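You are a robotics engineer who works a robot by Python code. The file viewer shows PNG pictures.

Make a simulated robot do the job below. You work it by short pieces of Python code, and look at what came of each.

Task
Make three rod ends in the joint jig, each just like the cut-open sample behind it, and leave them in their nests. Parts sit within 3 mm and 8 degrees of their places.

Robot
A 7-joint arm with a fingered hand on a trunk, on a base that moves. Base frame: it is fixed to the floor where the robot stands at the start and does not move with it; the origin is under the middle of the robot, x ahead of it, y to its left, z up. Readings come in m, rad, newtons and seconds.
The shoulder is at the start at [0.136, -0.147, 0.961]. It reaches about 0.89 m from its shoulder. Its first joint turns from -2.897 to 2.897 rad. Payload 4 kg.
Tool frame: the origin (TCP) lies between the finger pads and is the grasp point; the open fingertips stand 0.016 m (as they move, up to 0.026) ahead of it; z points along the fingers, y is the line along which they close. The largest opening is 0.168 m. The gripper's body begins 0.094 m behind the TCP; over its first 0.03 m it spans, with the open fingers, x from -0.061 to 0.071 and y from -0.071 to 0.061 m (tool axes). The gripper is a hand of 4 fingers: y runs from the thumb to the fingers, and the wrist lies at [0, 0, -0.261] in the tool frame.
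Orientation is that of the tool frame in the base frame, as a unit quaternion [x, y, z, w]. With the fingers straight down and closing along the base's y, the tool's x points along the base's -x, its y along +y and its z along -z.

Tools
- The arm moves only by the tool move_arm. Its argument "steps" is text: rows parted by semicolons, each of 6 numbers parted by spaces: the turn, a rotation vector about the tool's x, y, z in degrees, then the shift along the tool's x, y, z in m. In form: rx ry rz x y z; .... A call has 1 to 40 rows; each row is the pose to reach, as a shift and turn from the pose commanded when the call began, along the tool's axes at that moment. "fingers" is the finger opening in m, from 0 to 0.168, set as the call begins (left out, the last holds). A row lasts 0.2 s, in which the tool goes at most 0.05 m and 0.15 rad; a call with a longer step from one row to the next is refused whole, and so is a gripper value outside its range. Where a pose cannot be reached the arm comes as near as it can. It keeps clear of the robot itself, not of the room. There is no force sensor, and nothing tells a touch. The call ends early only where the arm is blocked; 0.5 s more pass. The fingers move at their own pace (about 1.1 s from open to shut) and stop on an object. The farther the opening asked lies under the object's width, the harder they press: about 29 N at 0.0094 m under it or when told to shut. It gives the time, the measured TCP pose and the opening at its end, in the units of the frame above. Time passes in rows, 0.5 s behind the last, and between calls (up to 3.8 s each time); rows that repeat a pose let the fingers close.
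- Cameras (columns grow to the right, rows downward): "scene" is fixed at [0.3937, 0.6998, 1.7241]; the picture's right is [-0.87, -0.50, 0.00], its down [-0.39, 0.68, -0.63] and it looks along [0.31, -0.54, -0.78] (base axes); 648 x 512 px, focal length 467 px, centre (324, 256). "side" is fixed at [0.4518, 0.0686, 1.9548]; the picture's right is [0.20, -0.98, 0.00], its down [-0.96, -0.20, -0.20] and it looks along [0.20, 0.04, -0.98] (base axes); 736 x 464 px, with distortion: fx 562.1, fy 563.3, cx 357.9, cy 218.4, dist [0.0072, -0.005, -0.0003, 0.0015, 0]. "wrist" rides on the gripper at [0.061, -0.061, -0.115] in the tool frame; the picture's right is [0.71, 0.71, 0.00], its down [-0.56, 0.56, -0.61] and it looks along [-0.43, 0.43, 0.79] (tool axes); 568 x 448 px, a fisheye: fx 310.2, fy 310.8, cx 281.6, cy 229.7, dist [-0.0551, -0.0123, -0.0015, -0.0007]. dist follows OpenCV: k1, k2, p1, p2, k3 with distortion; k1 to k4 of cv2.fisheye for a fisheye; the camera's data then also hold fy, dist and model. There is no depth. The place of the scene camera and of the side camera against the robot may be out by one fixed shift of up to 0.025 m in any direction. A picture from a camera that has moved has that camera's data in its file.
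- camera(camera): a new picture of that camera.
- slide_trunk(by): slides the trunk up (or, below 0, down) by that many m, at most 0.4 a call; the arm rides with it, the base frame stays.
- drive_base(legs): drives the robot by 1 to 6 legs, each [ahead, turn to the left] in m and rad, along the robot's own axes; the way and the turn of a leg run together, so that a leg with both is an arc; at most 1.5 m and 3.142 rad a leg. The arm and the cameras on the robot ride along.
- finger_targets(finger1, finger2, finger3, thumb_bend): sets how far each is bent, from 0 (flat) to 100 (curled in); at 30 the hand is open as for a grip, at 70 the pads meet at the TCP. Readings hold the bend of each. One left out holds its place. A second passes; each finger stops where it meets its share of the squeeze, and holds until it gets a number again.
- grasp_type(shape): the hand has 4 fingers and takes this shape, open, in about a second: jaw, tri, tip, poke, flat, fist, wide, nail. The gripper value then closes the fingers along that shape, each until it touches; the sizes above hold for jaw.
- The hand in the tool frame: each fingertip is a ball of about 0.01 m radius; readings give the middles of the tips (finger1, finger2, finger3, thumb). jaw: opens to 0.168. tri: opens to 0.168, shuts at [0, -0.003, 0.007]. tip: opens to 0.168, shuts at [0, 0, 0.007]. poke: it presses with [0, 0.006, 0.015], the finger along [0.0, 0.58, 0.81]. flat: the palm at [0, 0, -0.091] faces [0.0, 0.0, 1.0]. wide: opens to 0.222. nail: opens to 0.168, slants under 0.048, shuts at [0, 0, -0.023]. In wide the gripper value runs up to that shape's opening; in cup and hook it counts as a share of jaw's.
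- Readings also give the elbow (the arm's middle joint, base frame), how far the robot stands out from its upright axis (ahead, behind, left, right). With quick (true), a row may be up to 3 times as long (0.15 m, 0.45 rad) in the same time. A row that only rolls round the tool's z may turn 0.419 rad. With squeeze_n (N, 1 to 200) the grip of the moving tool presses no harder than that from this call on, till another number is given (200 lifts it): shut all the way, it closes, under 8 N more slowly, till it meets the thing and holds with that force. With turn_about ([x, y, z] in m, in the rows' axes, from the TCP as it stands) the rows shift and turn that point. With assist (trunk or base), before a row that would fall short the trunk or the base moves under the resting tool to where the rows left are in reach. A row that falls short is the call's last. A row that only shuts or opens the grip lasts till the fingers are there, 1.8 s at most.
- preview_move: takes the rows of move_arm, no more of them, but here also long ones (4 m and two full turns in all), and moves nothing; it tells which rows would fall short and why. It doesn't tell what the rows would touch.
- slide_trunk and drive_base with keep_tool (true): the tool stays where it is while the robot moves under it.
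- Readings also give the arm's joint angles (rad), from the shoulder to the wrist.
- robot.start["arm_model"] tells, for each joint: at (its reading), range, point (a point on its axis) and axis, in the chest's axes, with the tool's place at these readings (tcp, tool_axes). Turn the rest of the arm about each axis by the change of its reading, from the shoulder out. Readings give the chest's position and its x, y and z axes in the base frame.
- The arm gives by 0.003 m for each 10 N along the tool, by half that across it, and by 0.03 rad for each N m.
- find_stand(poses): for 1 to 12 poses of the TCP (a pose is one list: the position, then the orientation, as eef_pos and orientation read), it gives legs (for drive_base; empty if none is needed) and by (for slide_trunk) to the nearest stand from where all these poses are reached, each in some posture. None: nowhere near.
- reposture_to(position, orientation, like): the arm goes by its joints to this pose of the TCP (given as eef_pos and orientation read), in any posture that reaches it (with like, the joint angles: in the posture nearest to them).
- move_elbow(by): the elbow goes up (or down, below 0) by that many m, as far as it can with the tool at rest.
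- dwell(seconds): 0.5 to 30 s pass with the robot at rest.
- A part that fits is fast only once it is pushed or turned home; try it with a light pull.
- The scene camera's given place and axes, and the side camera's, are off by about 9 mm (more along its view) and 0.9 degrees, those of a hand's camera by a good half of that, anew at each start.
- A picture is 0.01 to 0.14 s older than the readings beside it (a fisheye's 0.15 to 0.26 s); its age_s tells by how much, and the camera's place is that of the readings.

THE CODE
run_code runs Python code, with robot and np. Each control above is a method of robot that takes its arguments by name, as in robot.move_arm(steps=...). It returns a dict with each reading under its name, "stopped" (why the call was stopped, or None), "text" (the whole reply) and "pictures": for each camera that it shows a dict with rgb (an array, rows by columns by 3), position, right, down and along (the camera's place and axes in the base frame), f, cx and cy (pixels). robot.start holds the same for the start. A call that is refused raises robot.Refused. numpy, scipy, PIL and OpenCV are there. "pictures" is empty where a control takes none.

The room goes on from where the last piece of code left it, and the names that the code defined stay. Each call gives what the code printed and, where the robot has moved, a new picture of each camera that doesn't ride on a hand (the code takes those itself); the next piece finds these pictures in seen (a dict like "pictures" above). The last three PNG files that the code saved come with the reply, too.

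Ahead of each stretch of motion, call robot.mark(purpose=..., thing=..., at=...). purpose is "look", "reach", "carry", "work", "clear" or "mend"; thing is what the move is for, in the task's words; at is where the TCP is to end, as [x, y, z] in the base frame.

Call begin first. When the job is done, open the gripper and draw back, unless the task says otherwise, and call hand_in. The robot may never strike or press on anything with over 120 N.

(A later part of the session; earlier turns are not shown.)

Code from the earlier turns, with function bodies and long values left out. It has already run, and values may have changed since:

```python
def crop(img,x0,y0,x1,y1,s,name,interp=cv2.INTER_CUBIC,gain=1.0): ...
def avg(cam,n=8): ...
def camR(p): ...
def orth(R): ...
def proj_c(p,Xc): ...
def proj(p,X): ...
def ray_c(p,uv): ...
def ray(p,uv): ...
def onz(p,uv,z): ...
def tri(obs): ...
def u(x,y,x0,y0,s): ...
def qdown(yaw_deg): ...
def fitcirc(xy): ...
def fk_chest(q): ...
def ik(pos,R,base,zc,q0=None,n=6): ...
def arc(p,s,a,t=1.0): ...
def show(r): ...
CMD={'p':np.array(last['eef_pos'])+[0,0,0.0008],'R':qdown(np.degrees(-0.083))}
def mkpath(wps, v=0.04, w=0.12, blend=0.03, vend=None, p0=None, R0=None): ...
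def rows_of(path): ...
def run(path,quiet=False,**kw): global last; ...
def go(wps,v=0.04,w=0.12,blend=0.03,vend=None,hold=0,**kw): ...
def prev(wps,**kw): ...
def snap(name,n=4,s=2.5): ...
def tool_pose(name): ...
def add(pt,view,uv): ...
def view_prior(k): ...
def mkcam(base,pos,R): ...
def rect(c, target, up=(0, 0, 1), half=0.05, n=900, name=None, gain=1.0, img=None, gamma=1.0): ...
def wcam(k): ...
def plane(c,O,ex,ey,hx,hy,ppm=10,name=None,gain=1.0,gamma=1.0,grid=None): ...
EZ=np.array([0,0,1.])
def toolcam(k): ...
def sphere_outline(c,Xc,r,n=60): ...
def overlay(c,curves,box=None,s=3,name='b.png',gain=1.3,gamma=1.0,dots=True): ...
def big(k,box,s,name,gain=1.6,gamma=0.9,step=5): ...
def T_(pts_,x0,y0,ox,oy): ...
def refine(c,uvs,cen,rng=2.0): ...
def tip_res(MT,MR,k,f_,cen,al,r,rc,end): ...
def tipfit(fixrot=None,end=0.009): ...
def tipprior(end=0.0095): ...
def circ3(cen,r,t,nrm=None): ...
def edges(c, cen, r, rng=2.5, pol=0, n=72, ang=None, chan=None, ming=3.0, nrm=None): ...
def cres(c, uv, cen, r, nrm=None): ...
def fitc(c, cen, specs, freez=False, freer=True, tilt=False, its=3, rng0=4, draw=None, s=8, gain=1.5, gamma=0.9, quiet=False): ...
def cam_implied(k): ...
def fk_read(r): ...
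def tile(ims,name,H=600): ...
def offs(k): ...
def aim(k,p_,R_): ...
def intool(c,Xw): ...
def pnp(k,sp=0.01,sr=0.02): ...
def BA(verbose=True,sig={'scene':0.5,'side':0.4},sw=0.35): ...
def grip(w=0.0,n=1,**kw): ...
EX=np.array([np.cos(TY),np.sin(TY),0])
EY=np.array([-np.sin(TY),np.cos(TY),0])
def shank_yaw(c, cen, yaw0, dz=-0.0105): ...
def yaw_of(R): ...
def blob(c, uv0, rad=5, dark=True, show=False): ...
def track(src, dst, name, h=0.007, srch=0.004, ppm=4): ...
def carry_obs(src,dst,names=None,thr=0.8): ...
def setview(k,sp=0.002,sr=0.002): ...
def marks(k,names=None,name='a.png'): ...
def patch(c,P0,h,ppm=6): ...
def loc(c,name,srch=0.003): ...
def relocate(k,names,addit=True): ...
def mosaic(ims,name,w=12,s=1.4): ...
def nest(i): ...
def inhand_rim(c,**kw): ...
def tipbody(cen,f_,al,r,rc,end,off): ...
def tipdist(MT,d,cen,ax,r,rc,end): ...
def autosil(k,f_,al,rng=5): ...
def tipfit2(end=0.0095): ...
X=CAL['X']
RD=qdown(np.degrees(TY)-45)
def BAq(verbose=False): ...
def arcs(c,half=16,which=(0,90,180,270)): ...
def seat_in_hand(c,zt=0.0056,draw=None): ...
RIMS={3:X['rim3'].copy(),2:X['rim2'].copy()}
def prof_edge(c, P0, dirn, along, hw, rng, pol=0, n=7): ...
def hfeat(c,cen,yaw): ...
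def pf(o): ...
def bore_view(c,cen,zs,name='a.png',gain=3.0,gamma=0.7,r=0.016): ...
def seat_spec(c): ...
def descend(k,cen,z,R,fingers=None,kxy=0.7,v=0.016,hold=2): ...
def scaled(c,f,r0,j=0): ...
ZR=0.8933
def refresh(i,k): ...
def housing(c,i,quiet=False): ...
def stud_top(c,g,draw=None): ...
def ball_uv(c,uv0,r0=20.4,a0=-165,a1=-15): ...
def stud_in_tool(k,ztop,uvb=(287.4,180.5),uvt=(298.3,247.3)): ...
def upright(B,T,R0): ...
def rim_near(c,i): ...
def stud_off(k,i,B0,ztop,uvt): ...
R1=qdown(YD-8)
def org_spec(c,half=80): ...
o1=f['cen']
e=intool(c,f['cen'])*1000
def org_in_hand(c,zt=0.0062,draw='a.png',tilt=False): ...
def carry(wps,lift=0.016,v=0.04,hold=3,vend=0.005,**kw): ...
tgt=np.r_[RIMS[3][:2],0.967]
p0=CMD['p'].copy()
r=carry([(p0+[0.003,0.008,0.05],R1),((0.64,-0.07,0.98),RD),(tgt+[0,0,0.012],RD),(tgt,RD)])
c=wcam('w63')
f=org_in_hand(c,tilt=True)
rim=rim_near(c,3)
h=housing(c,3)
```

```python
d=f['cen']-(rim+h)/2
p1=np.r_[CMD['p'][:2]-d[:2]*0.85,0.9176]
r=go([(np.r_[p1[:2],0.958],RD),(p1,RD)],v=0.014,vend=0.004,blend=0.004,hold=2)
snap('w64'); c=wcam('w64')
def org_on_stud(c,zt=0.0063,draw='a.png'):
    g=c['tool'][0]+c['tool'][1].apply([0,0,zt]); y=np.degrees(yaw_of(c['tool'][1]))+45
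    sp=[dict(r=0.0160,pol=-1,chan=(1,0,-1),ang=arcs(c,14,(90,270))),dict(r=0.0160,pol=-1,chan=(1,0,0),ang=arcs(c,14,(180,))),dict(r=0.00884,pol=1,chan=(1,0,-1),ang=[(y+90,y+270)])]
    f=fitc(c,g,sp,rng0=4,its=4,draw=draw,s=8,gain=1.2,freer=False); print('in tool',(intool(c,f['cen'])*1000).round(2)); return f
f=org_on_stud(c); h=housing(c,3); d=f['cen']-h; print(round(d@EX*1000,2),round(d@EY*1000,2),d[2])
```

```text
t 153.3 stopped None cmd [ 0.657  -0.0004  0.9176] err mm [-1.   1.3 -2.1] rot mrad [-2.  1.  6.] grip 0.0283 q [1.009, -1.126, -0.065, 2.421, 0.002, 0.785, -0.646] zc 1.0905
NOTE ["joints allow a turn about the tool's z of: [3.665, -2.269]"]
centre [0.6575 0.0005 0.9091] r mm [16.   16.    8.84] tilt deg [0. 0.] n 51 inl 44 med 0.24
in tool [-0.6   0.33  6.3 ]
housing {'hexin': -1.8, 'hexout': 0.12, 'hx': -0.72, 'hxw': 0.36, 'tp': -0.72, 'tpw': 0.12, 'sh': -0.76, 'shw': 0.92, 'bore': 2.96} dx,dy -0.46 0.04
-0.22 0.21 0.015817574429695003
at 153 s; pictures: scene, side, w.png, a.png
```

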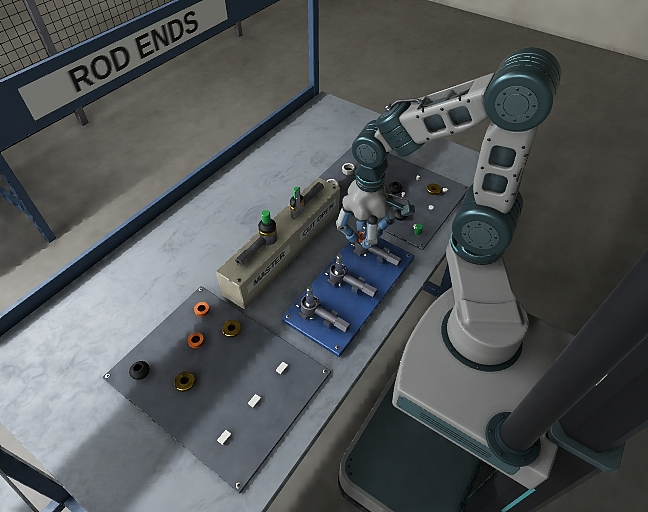

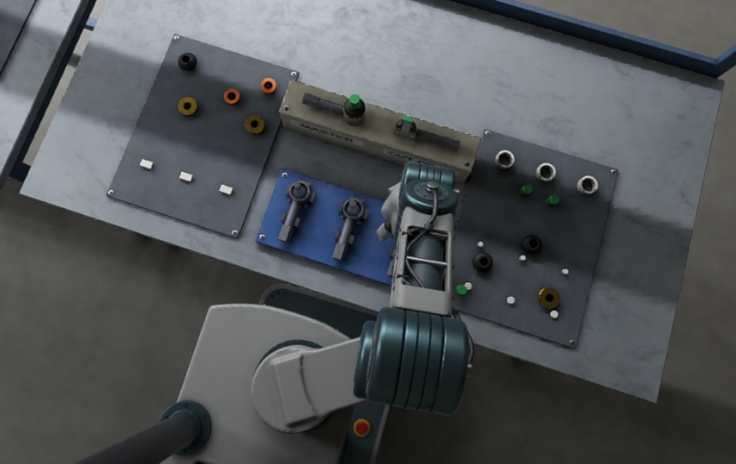

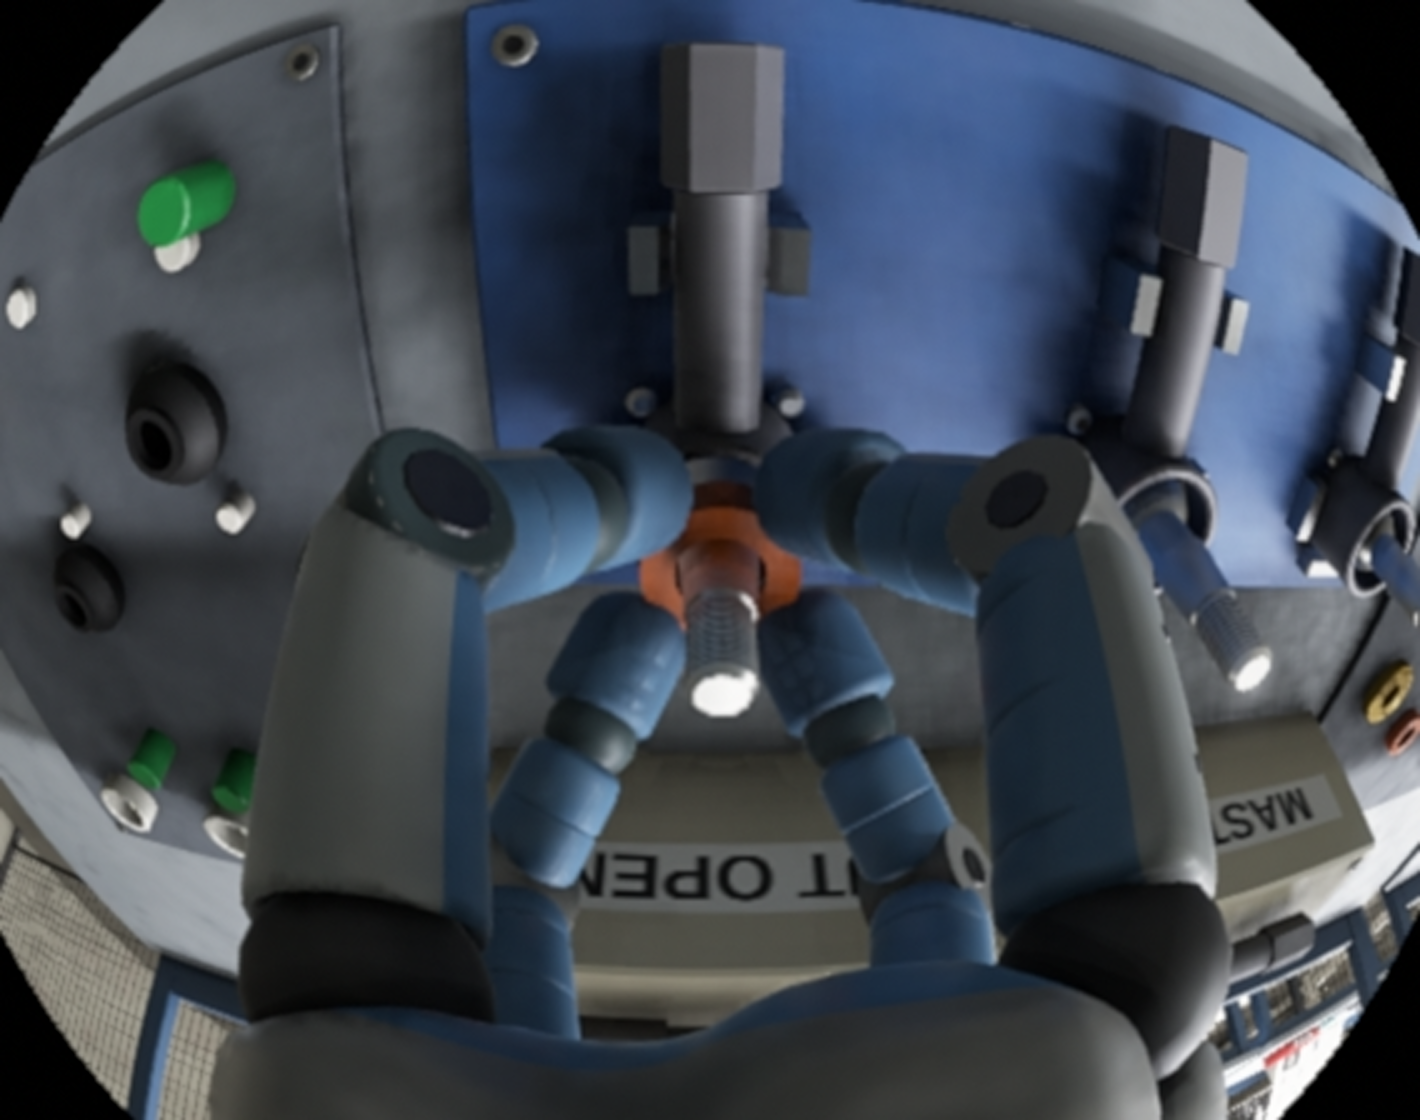

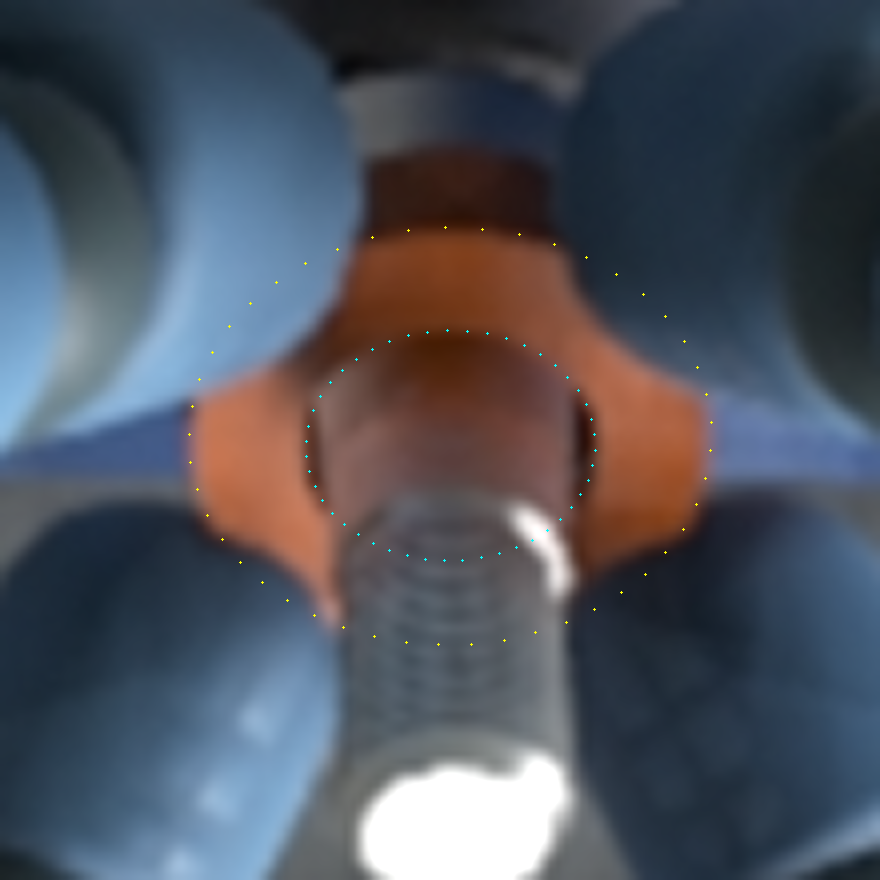

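```python
dp,_=offs('w64'); print(dp*1000)
p1=np.r_[CMD['p'][:2]+0.25*dp[:2]-d[:2],0.9098]
r=go([(p1,RD)],v=0.004,vend=0.002,hold=2)
snap('w65'); c=wcam('w65'); f=org_on_stud(c); h=housing(c,3); d=f['cen']-h; print(round(d@EX*1000,2),round(d@EY*1000,2),d[2]); print(r['fingertips'])
```

```text
[-0.0439  1.1328 -2.1824]
t 154.6 stopped None cmd [ 0.6571 -0.0003  0.9098] err mm [-1.1  1.  -0.4] rot mrad [-2.  1.  6.] grip 0.0283 q [1.009, -1.124, -0.045, 2.435, 0.002, 0.752, -0.648] zc 1.0905
NOTE ["joints allow a turn about the tool's z of: [3.665, -2.269]"]
centre [ 0.6562 -0.0005  0.9027] r mm [16.   16.    8.84] tilt deg [0. 0.] n 54 inl 45 med 0.24
in tool [-0.61  0.34  6.3 ]
housing {'hexin': -2.24, 'hexout': -0.4, 'hx': -1.16, 'hxw': 0.44, 'tp': -1.12, 'tpw': 0.12, 'sh': -1.24, 'shw': 0.76, 'bore': -3.0} dx,dy -0.94 -0.43
-0.99 -0.47 0.009363369560551726
[[0.0225, 0.0003, 0.0064], [0.0005, 0.0223, 0.0062], [-0.0242, -0.0001, 0.0067], [0.0003, -0.022, 0.006]]
at 155 s; pictures: scene, side, w.png, a.png
```

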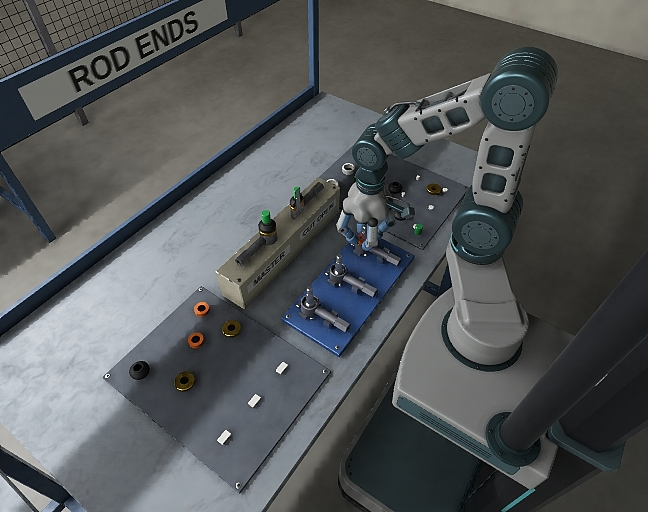

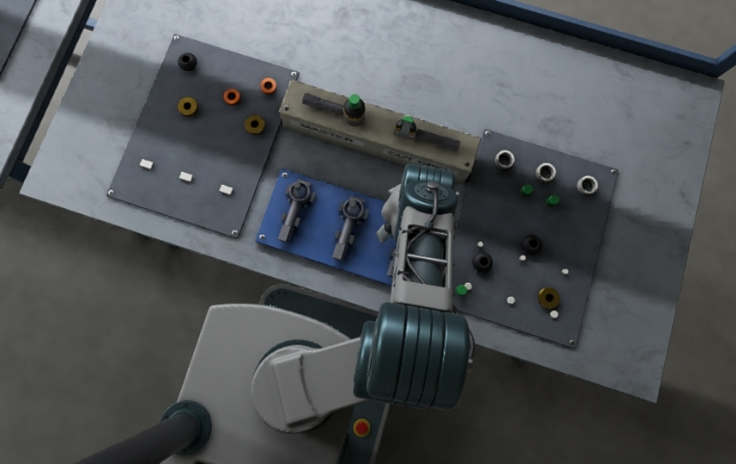

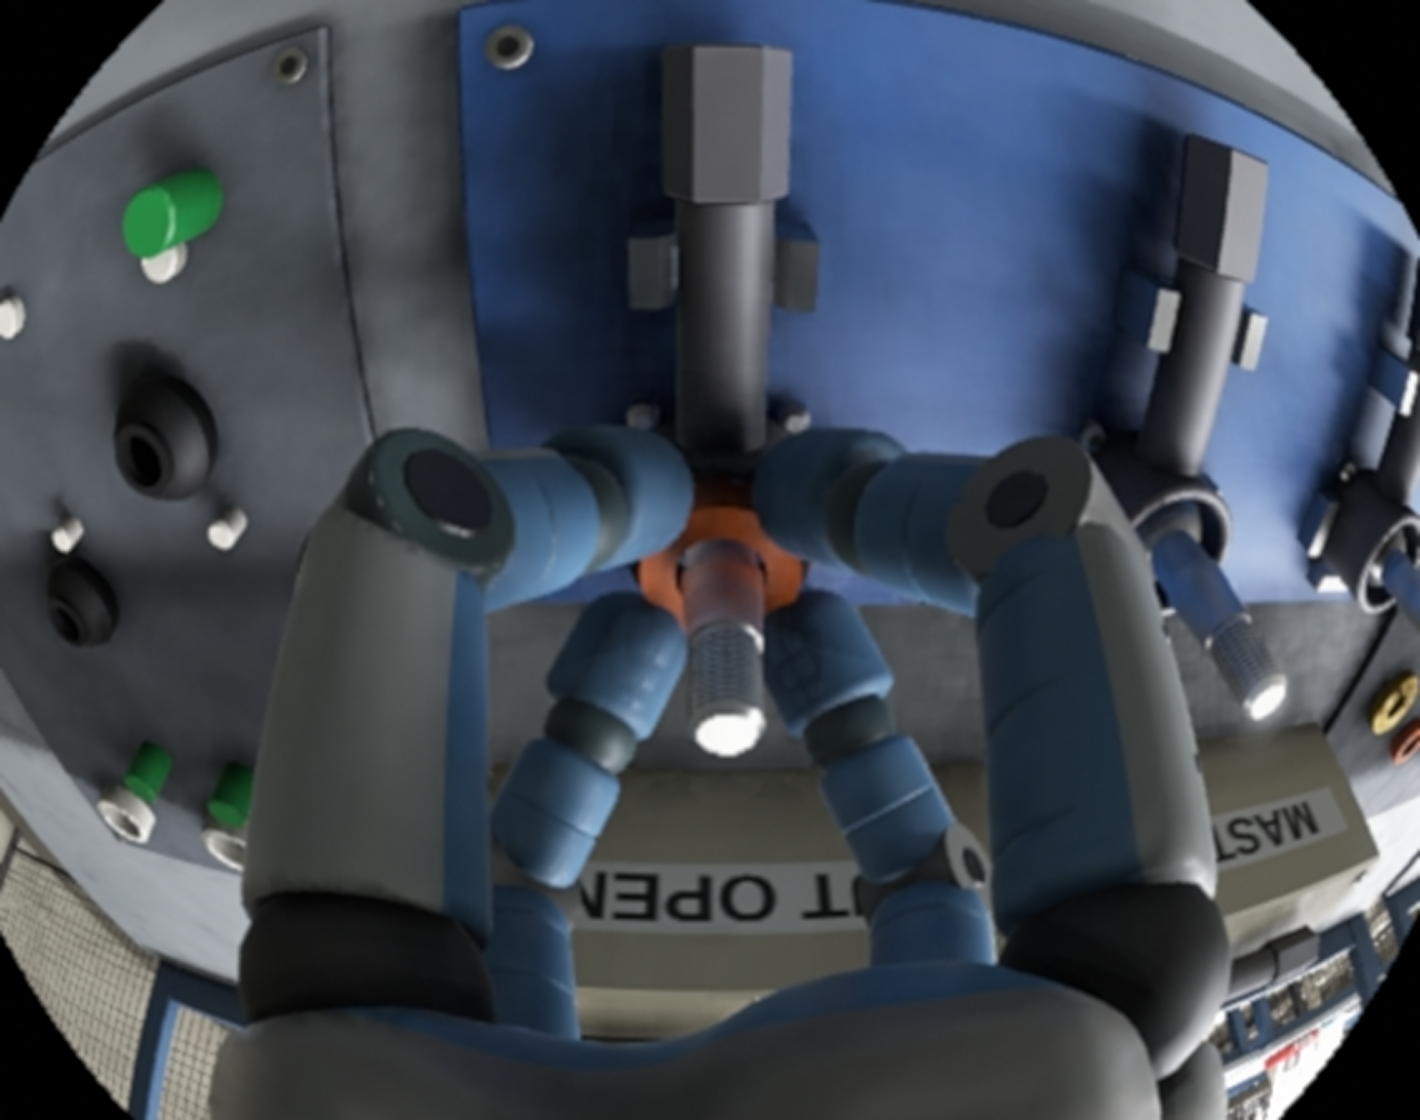

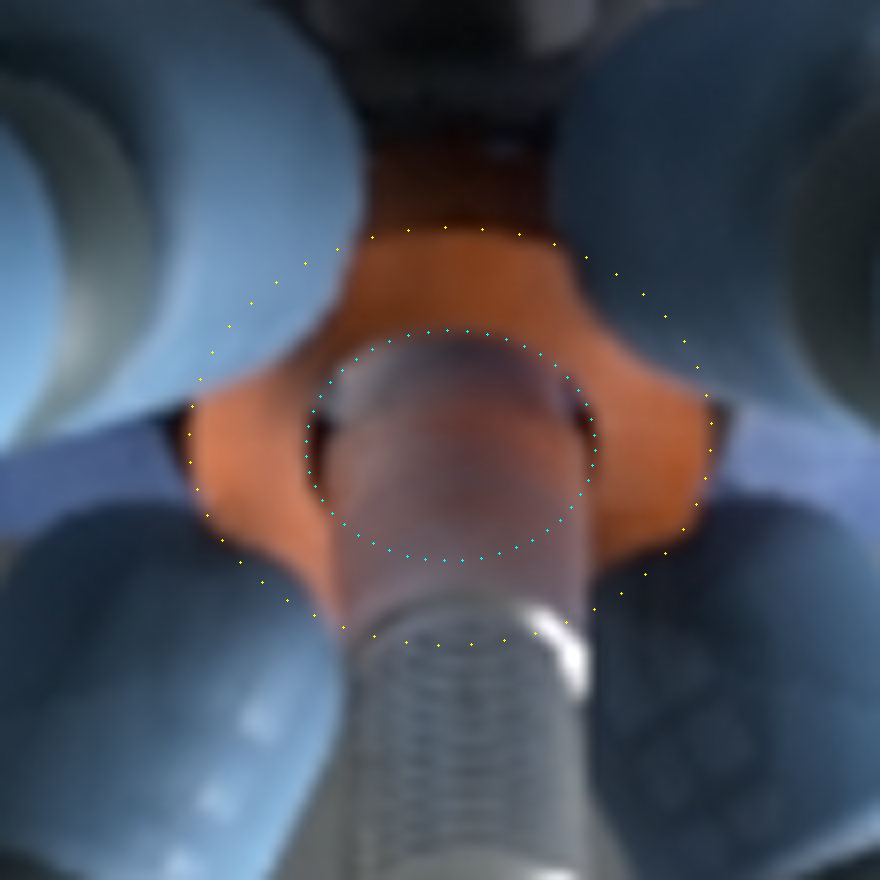

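```python
robot.mark(purpose='clear',thing='orange upper seat',at=[CMD['p'][0],CMD['p'][1],0.975])
r=grip(0.048,n=2)
snap('w66'); c=wcam('w66'); big('w66',(240,165,340,310),7,'a.png',gain=1.6)
```

```text
t 155.9 stopped None cmd [ 0.6571 -0.0003  0.9098] err mm [-1.   1.1 -0.3] rot mrad [-2.  1.  6.] grip 0.0486 q [1.009, -1.124, -0.045, 2.435, 0.002, 0.754, -0.648] zc 1.0905
NOTE ["joints allow a turn about the tool's z of: [3.665, -2.269]"]
tips [[0.0331, -0.0001, 0.0062], [0.0002, 0.034, 0.007], [-0.0338, 0.0003, 0.0057], [0.0, -0.034, 0.0068]] [59.0, 59.0, 59.0, 58.0]
at 156 s; pictures: scene, side, w.png, a.png
```

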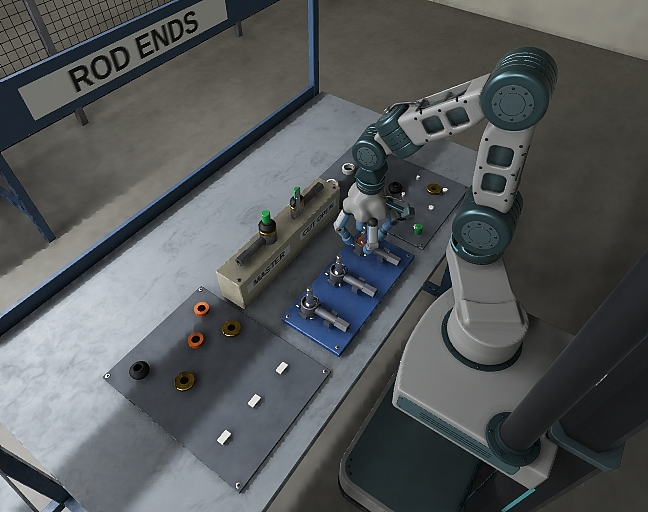

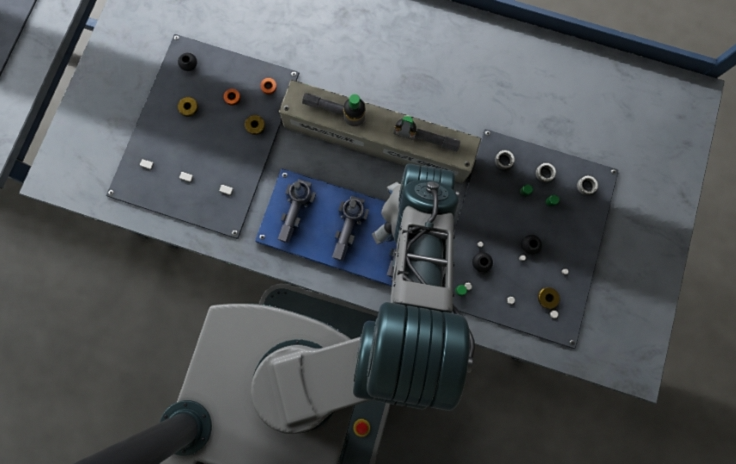

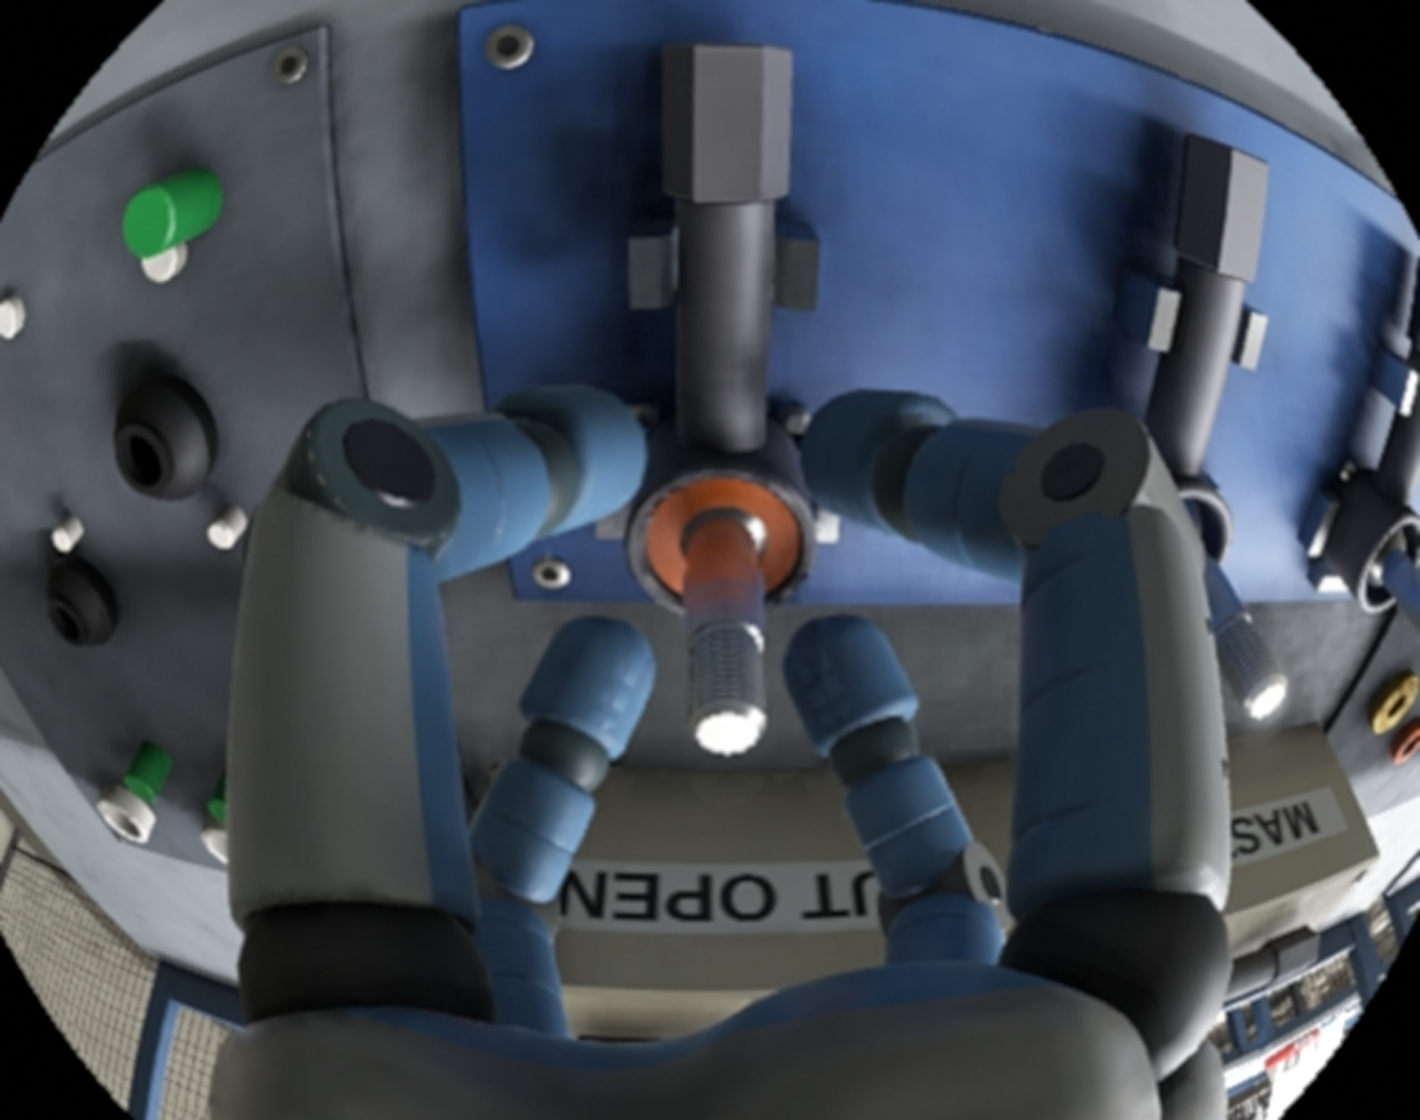

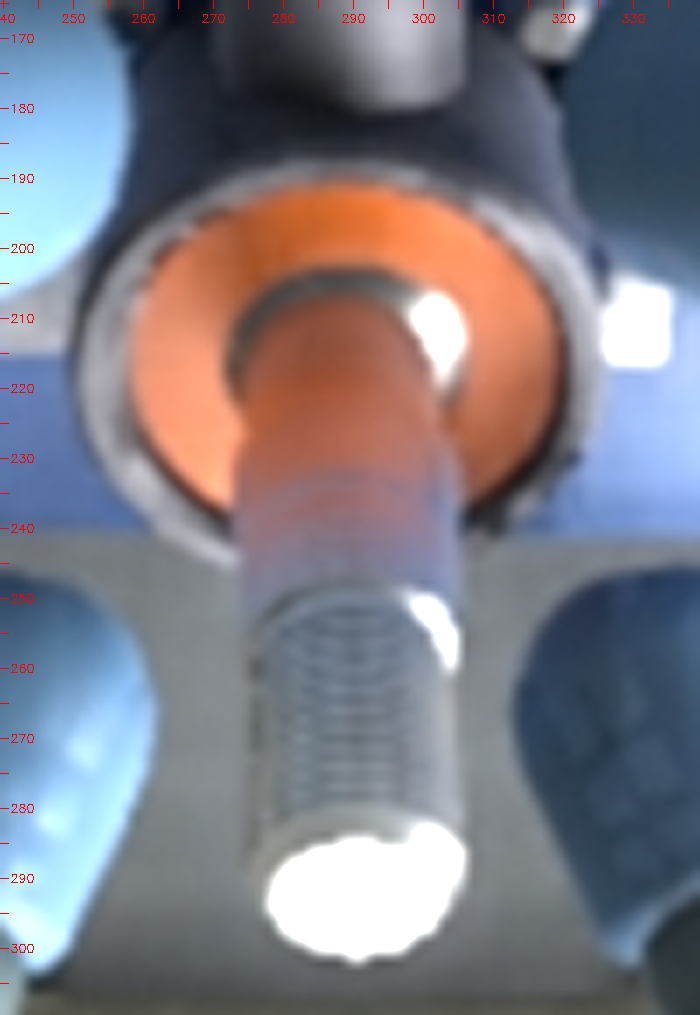

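```python
def org_depth(c,i):
    y=np.degrees(yaw_of(c['tool'][1]))+45
    fr=fitc(c,RIMS[i],[dict(r=0.0196,pol=-1,ang=[(y+120,y+240),(y+60,y+100)])],rng0=3,freer=False)
    fo=fitc(c,RIMS[i]-[0,0,0.002],[dict(r=0.0088,pol=1,chan=(1,0,-1),ang=[(y+85,y+275)]),dict(r=0.016,pol=-1,chan=(1,0,-1),ang=[(y+35,y+85),(y-85,y-35)])],rng0=3,freer=False,draw='a.png',s=8)
    ray_=fo['cen']-c['position']; ex=np.array([np.cos(np.radians(y)),np.sin(np.radians(y)),0])
    tt=((fr['cen']-c['position'])@ex)/(ray_@ex); q=c['position']+tt*ray_; print('orange top - rim (mm)',((q-fr['cen'])*1000).round(2)); return fr['cen']
org_depth(c,3)
oL1=X['orL1']; print(oL1,X['orL2'])
wps=[(np.r_[CMD['p'][:2],0.985],None),((0.70,0.20,0.99),RD),((0.79,0.355,0.985),RD),(np.r_[oL1[:2]-[0.005,0.003],0.935],RD),(np.r_[oL1[:2],0.90],RD)]
print(prev(wps,v=0.045,vend=0.005))
```

```text
centre [ 0.6576 -0.0003  0.8933] r mm [19.6] tilt deg [ 0. -0.] n 20 inl 20 med 0.13
centre [0.6566 0.0002 0.8913] r mm [ 8.8 16. ] tilt deg [ 0. -0.] n 59 inl 38 med 0.29
orange top - rim (mm) [ 0.05  0.48 -3.62]
[0.8531 0.4016 0.8666] [0.8918 0.3341 0.8666]
every row is in reach
fingertips at the last pose, as now bent (base frame): [[0.832, 0.427, 0.893], [0.879, 0.423, 0.893], [0.874, 0.375, 0.894], [0.826, 0.38, 0.893]]
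at 156 s; pictures: scene, side, a.png
```

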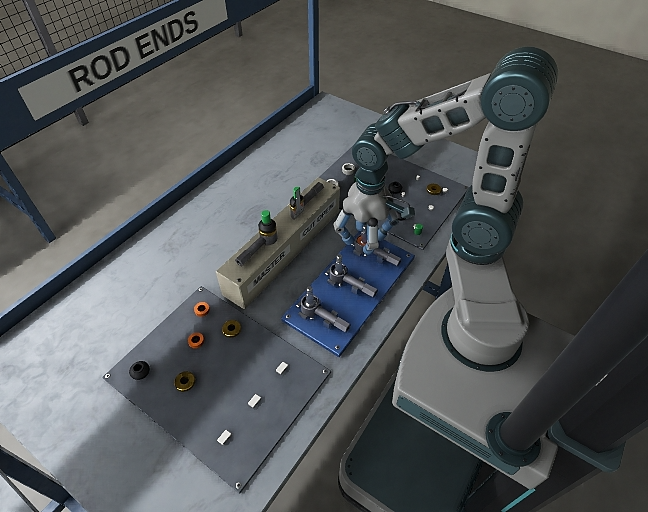

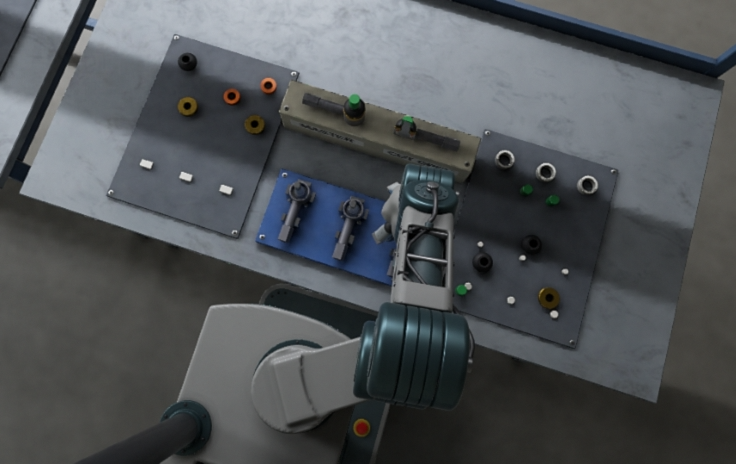

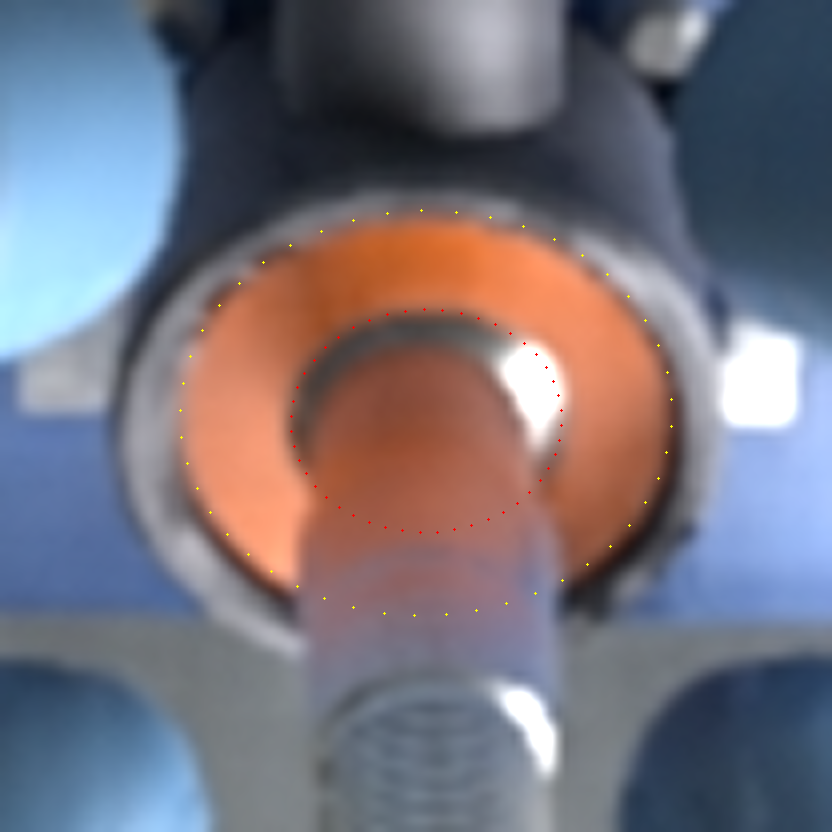

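```python
robot.mark(purpose='reach',thing='orange upper seat',at=[oL1[0],oL1[1],0.8735])
r=go(wps,v=0.045,vend=0.005,hold=3)
snap('w67'); c=wcam('w67'); ZO=0.8675
f=fitc(c,np.r_[oL1[:2],ZO],org_spec(c),rng0=5,draw='a.png',s=10,gain=1.1); print(intool(c,f['cen'])*1000, offs('w67')[0]*1000)
```

```text
t 160.4 stopped None cmd [0.8531 0.4016 0.9   ] err mm [-2.3 -0.4  0.9] rot mrad [-2.  1.  6.] grip 0.048 q [0.133, -0.909, 0.698, 1.382, 0.0, 1.063, 0.014] zc 1.0905
NOTE ["joints allow a turn about the tool's z of: [2.967, -2.967]"]
centre [0.8529 0.4017 0.8675] r mm [15.93  8.78] tilt deg [-0.  0.] n 104 inl 104 med 0.08
[-0.3548  1.7751 32.6783] [-1.8245 -0.7105  0.1803]
at 160 s; pictures: scene, side, w.png, a.png
```

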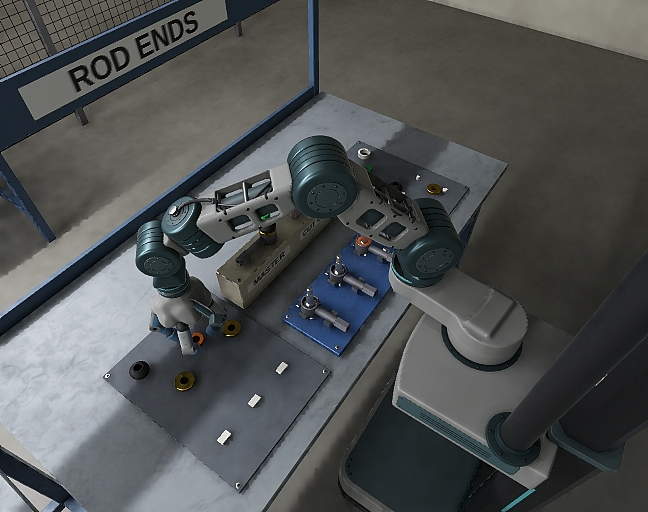

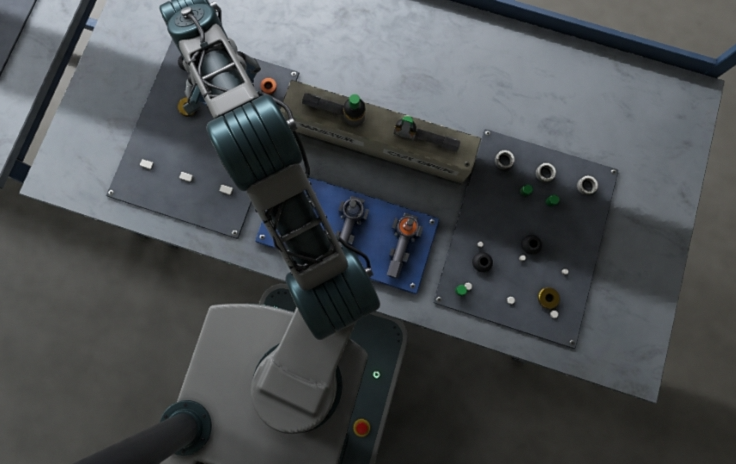

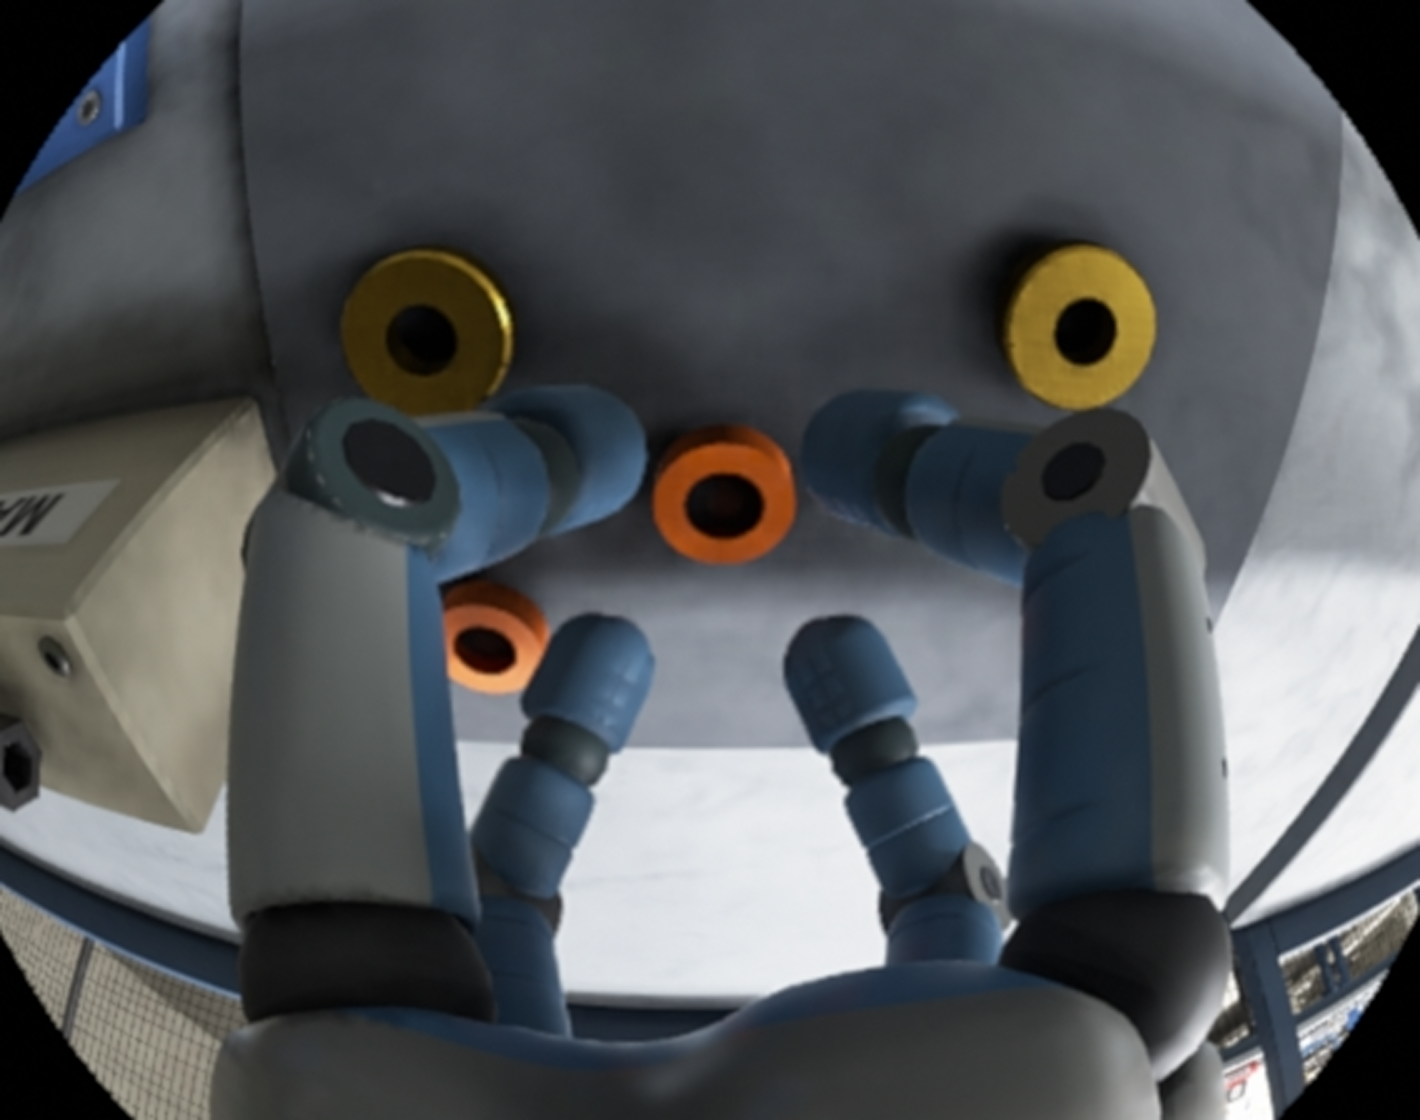

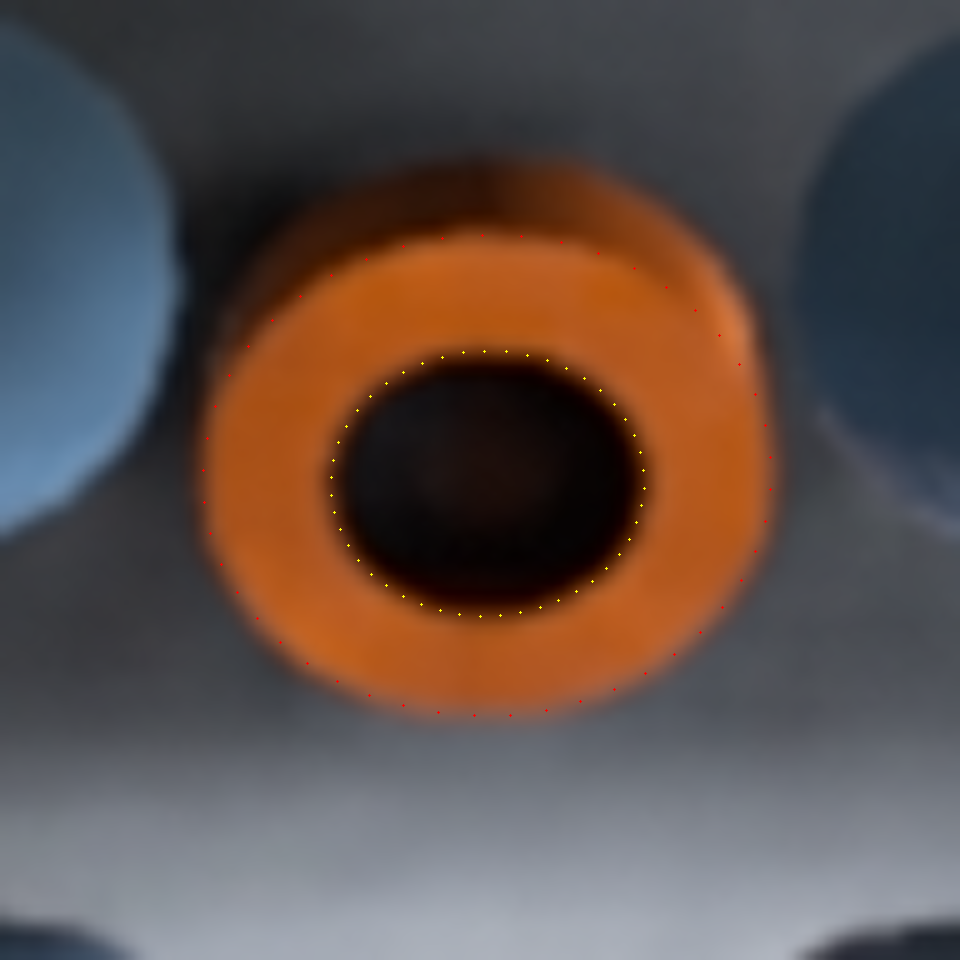

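```python
o=f['cen']
for n in('brassL1','brassL2'):
    ff=fitc(c,X[n],[dict(r=0.008,pol=1,chan=(.5,.5,0)),dict(r=0.0192,pol=-1,chan=(.5,.5,-1),ang=[(-10,120)] if n=='brassL1' else [(200,330)])],rng0=4); print(n,X[n])
ff=fitc(c,np.r_[X['orL2'][:2],ZO],[dict(r=0.0088,pol=1,chan=(1,0,0))],rng0=4)
print('block corners',onz(c,(66/2.5,620/2.5),0.94),onz(c,(200/2.5,832/2.5),0.94),onz(c,(252/2.5,400/2.5),0.8505))
r=descend('w67',o,0.873,RD,hold=2,kxy=0.5)
snap('w68'); c=wcam('w68'); f=fitc(c,o,org_spec(c,60),rng0=4); e=intool(c,f['cen'])*1000; print(e)
assert np.abs(e[:2]).max()<1.6
r=grip(0,n=3,squeeze_n=7)
snap('w69'); c=wcam('w69'); f=org_in_hand(c)
```

```text
centre [0.8146 0.4852 0.8654] r mm [ 8.12 19.18] tilt deg [-0.  0.] n 98 inl 98 med 0.07
brassL1 [0.8141 0.4848 0.8654]
centre [0.8052 0.3414 0.8654] r mm [ 8.26 19.21] tilt deg [0. 0.] n 96 inl 86 med 0.09
brassL2 [0.8056 0.3417 0.8654]
centre [0.8914 0.3342 0.8675] r mm [8.68] tilt deg [-0.  0.] n 72 inl 72 med 0.08
block corners [[0.8158 0.2825 0.94  ]] [[0.8805 0.2765 0.94  ]] [[0.8157 0.2811 0.8505]]
t 161.7 stopped None cmd [0.8538 0.402  0.873 ] err mm [-1.3 -0.3  1.1] rot mrad [-2.  1.  6.] grip 0.048 q [0.131, -0.908, 0.747, 1.395, 0.002, 1.002, 0.014] zc 1.0906
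NOTE ["joints allow a turn about the tool's z of: [2.967, -2.967]"]
centre [0.8529 0.4014 0.8675] r mm [16.01  8.81] tilt deg [0. 0.] n 96 inl 96 med 0.08
[-0.0582  0.3956  6.4843]
t 163.5 stopped None cmd [0.8538 0.402  0.873 ] err mm [-1.4 -0.5  1.3] rot mrad [-4.  2.  6.] grip 0.0266 q [0.131, -0.909, 0.745, 1.396, 0.002, 1.002, 0.014] zc 1.0906
NOTE ["joints allow a turn about the tool's z of: [2.967, -2.967]"]
tips [[0.024, 0.0, 0.0073], [-0.0004, 0.0224, 0.0068], [-0.0222, 0.0002, 0.0063], [-0.0002, -0.0218, 0.006]] [64.0, 63.0, 64.0, 63.0]
centre [0.8521 0.4015 0.868 ] r mm [15.84  8.72] tilt deg [-0.  0.] n 91 inl 88 med 0.10
in tool [0.59 0.1  6.2 ]
at 164 s; pictures: scene, side, w.png, a.png
```

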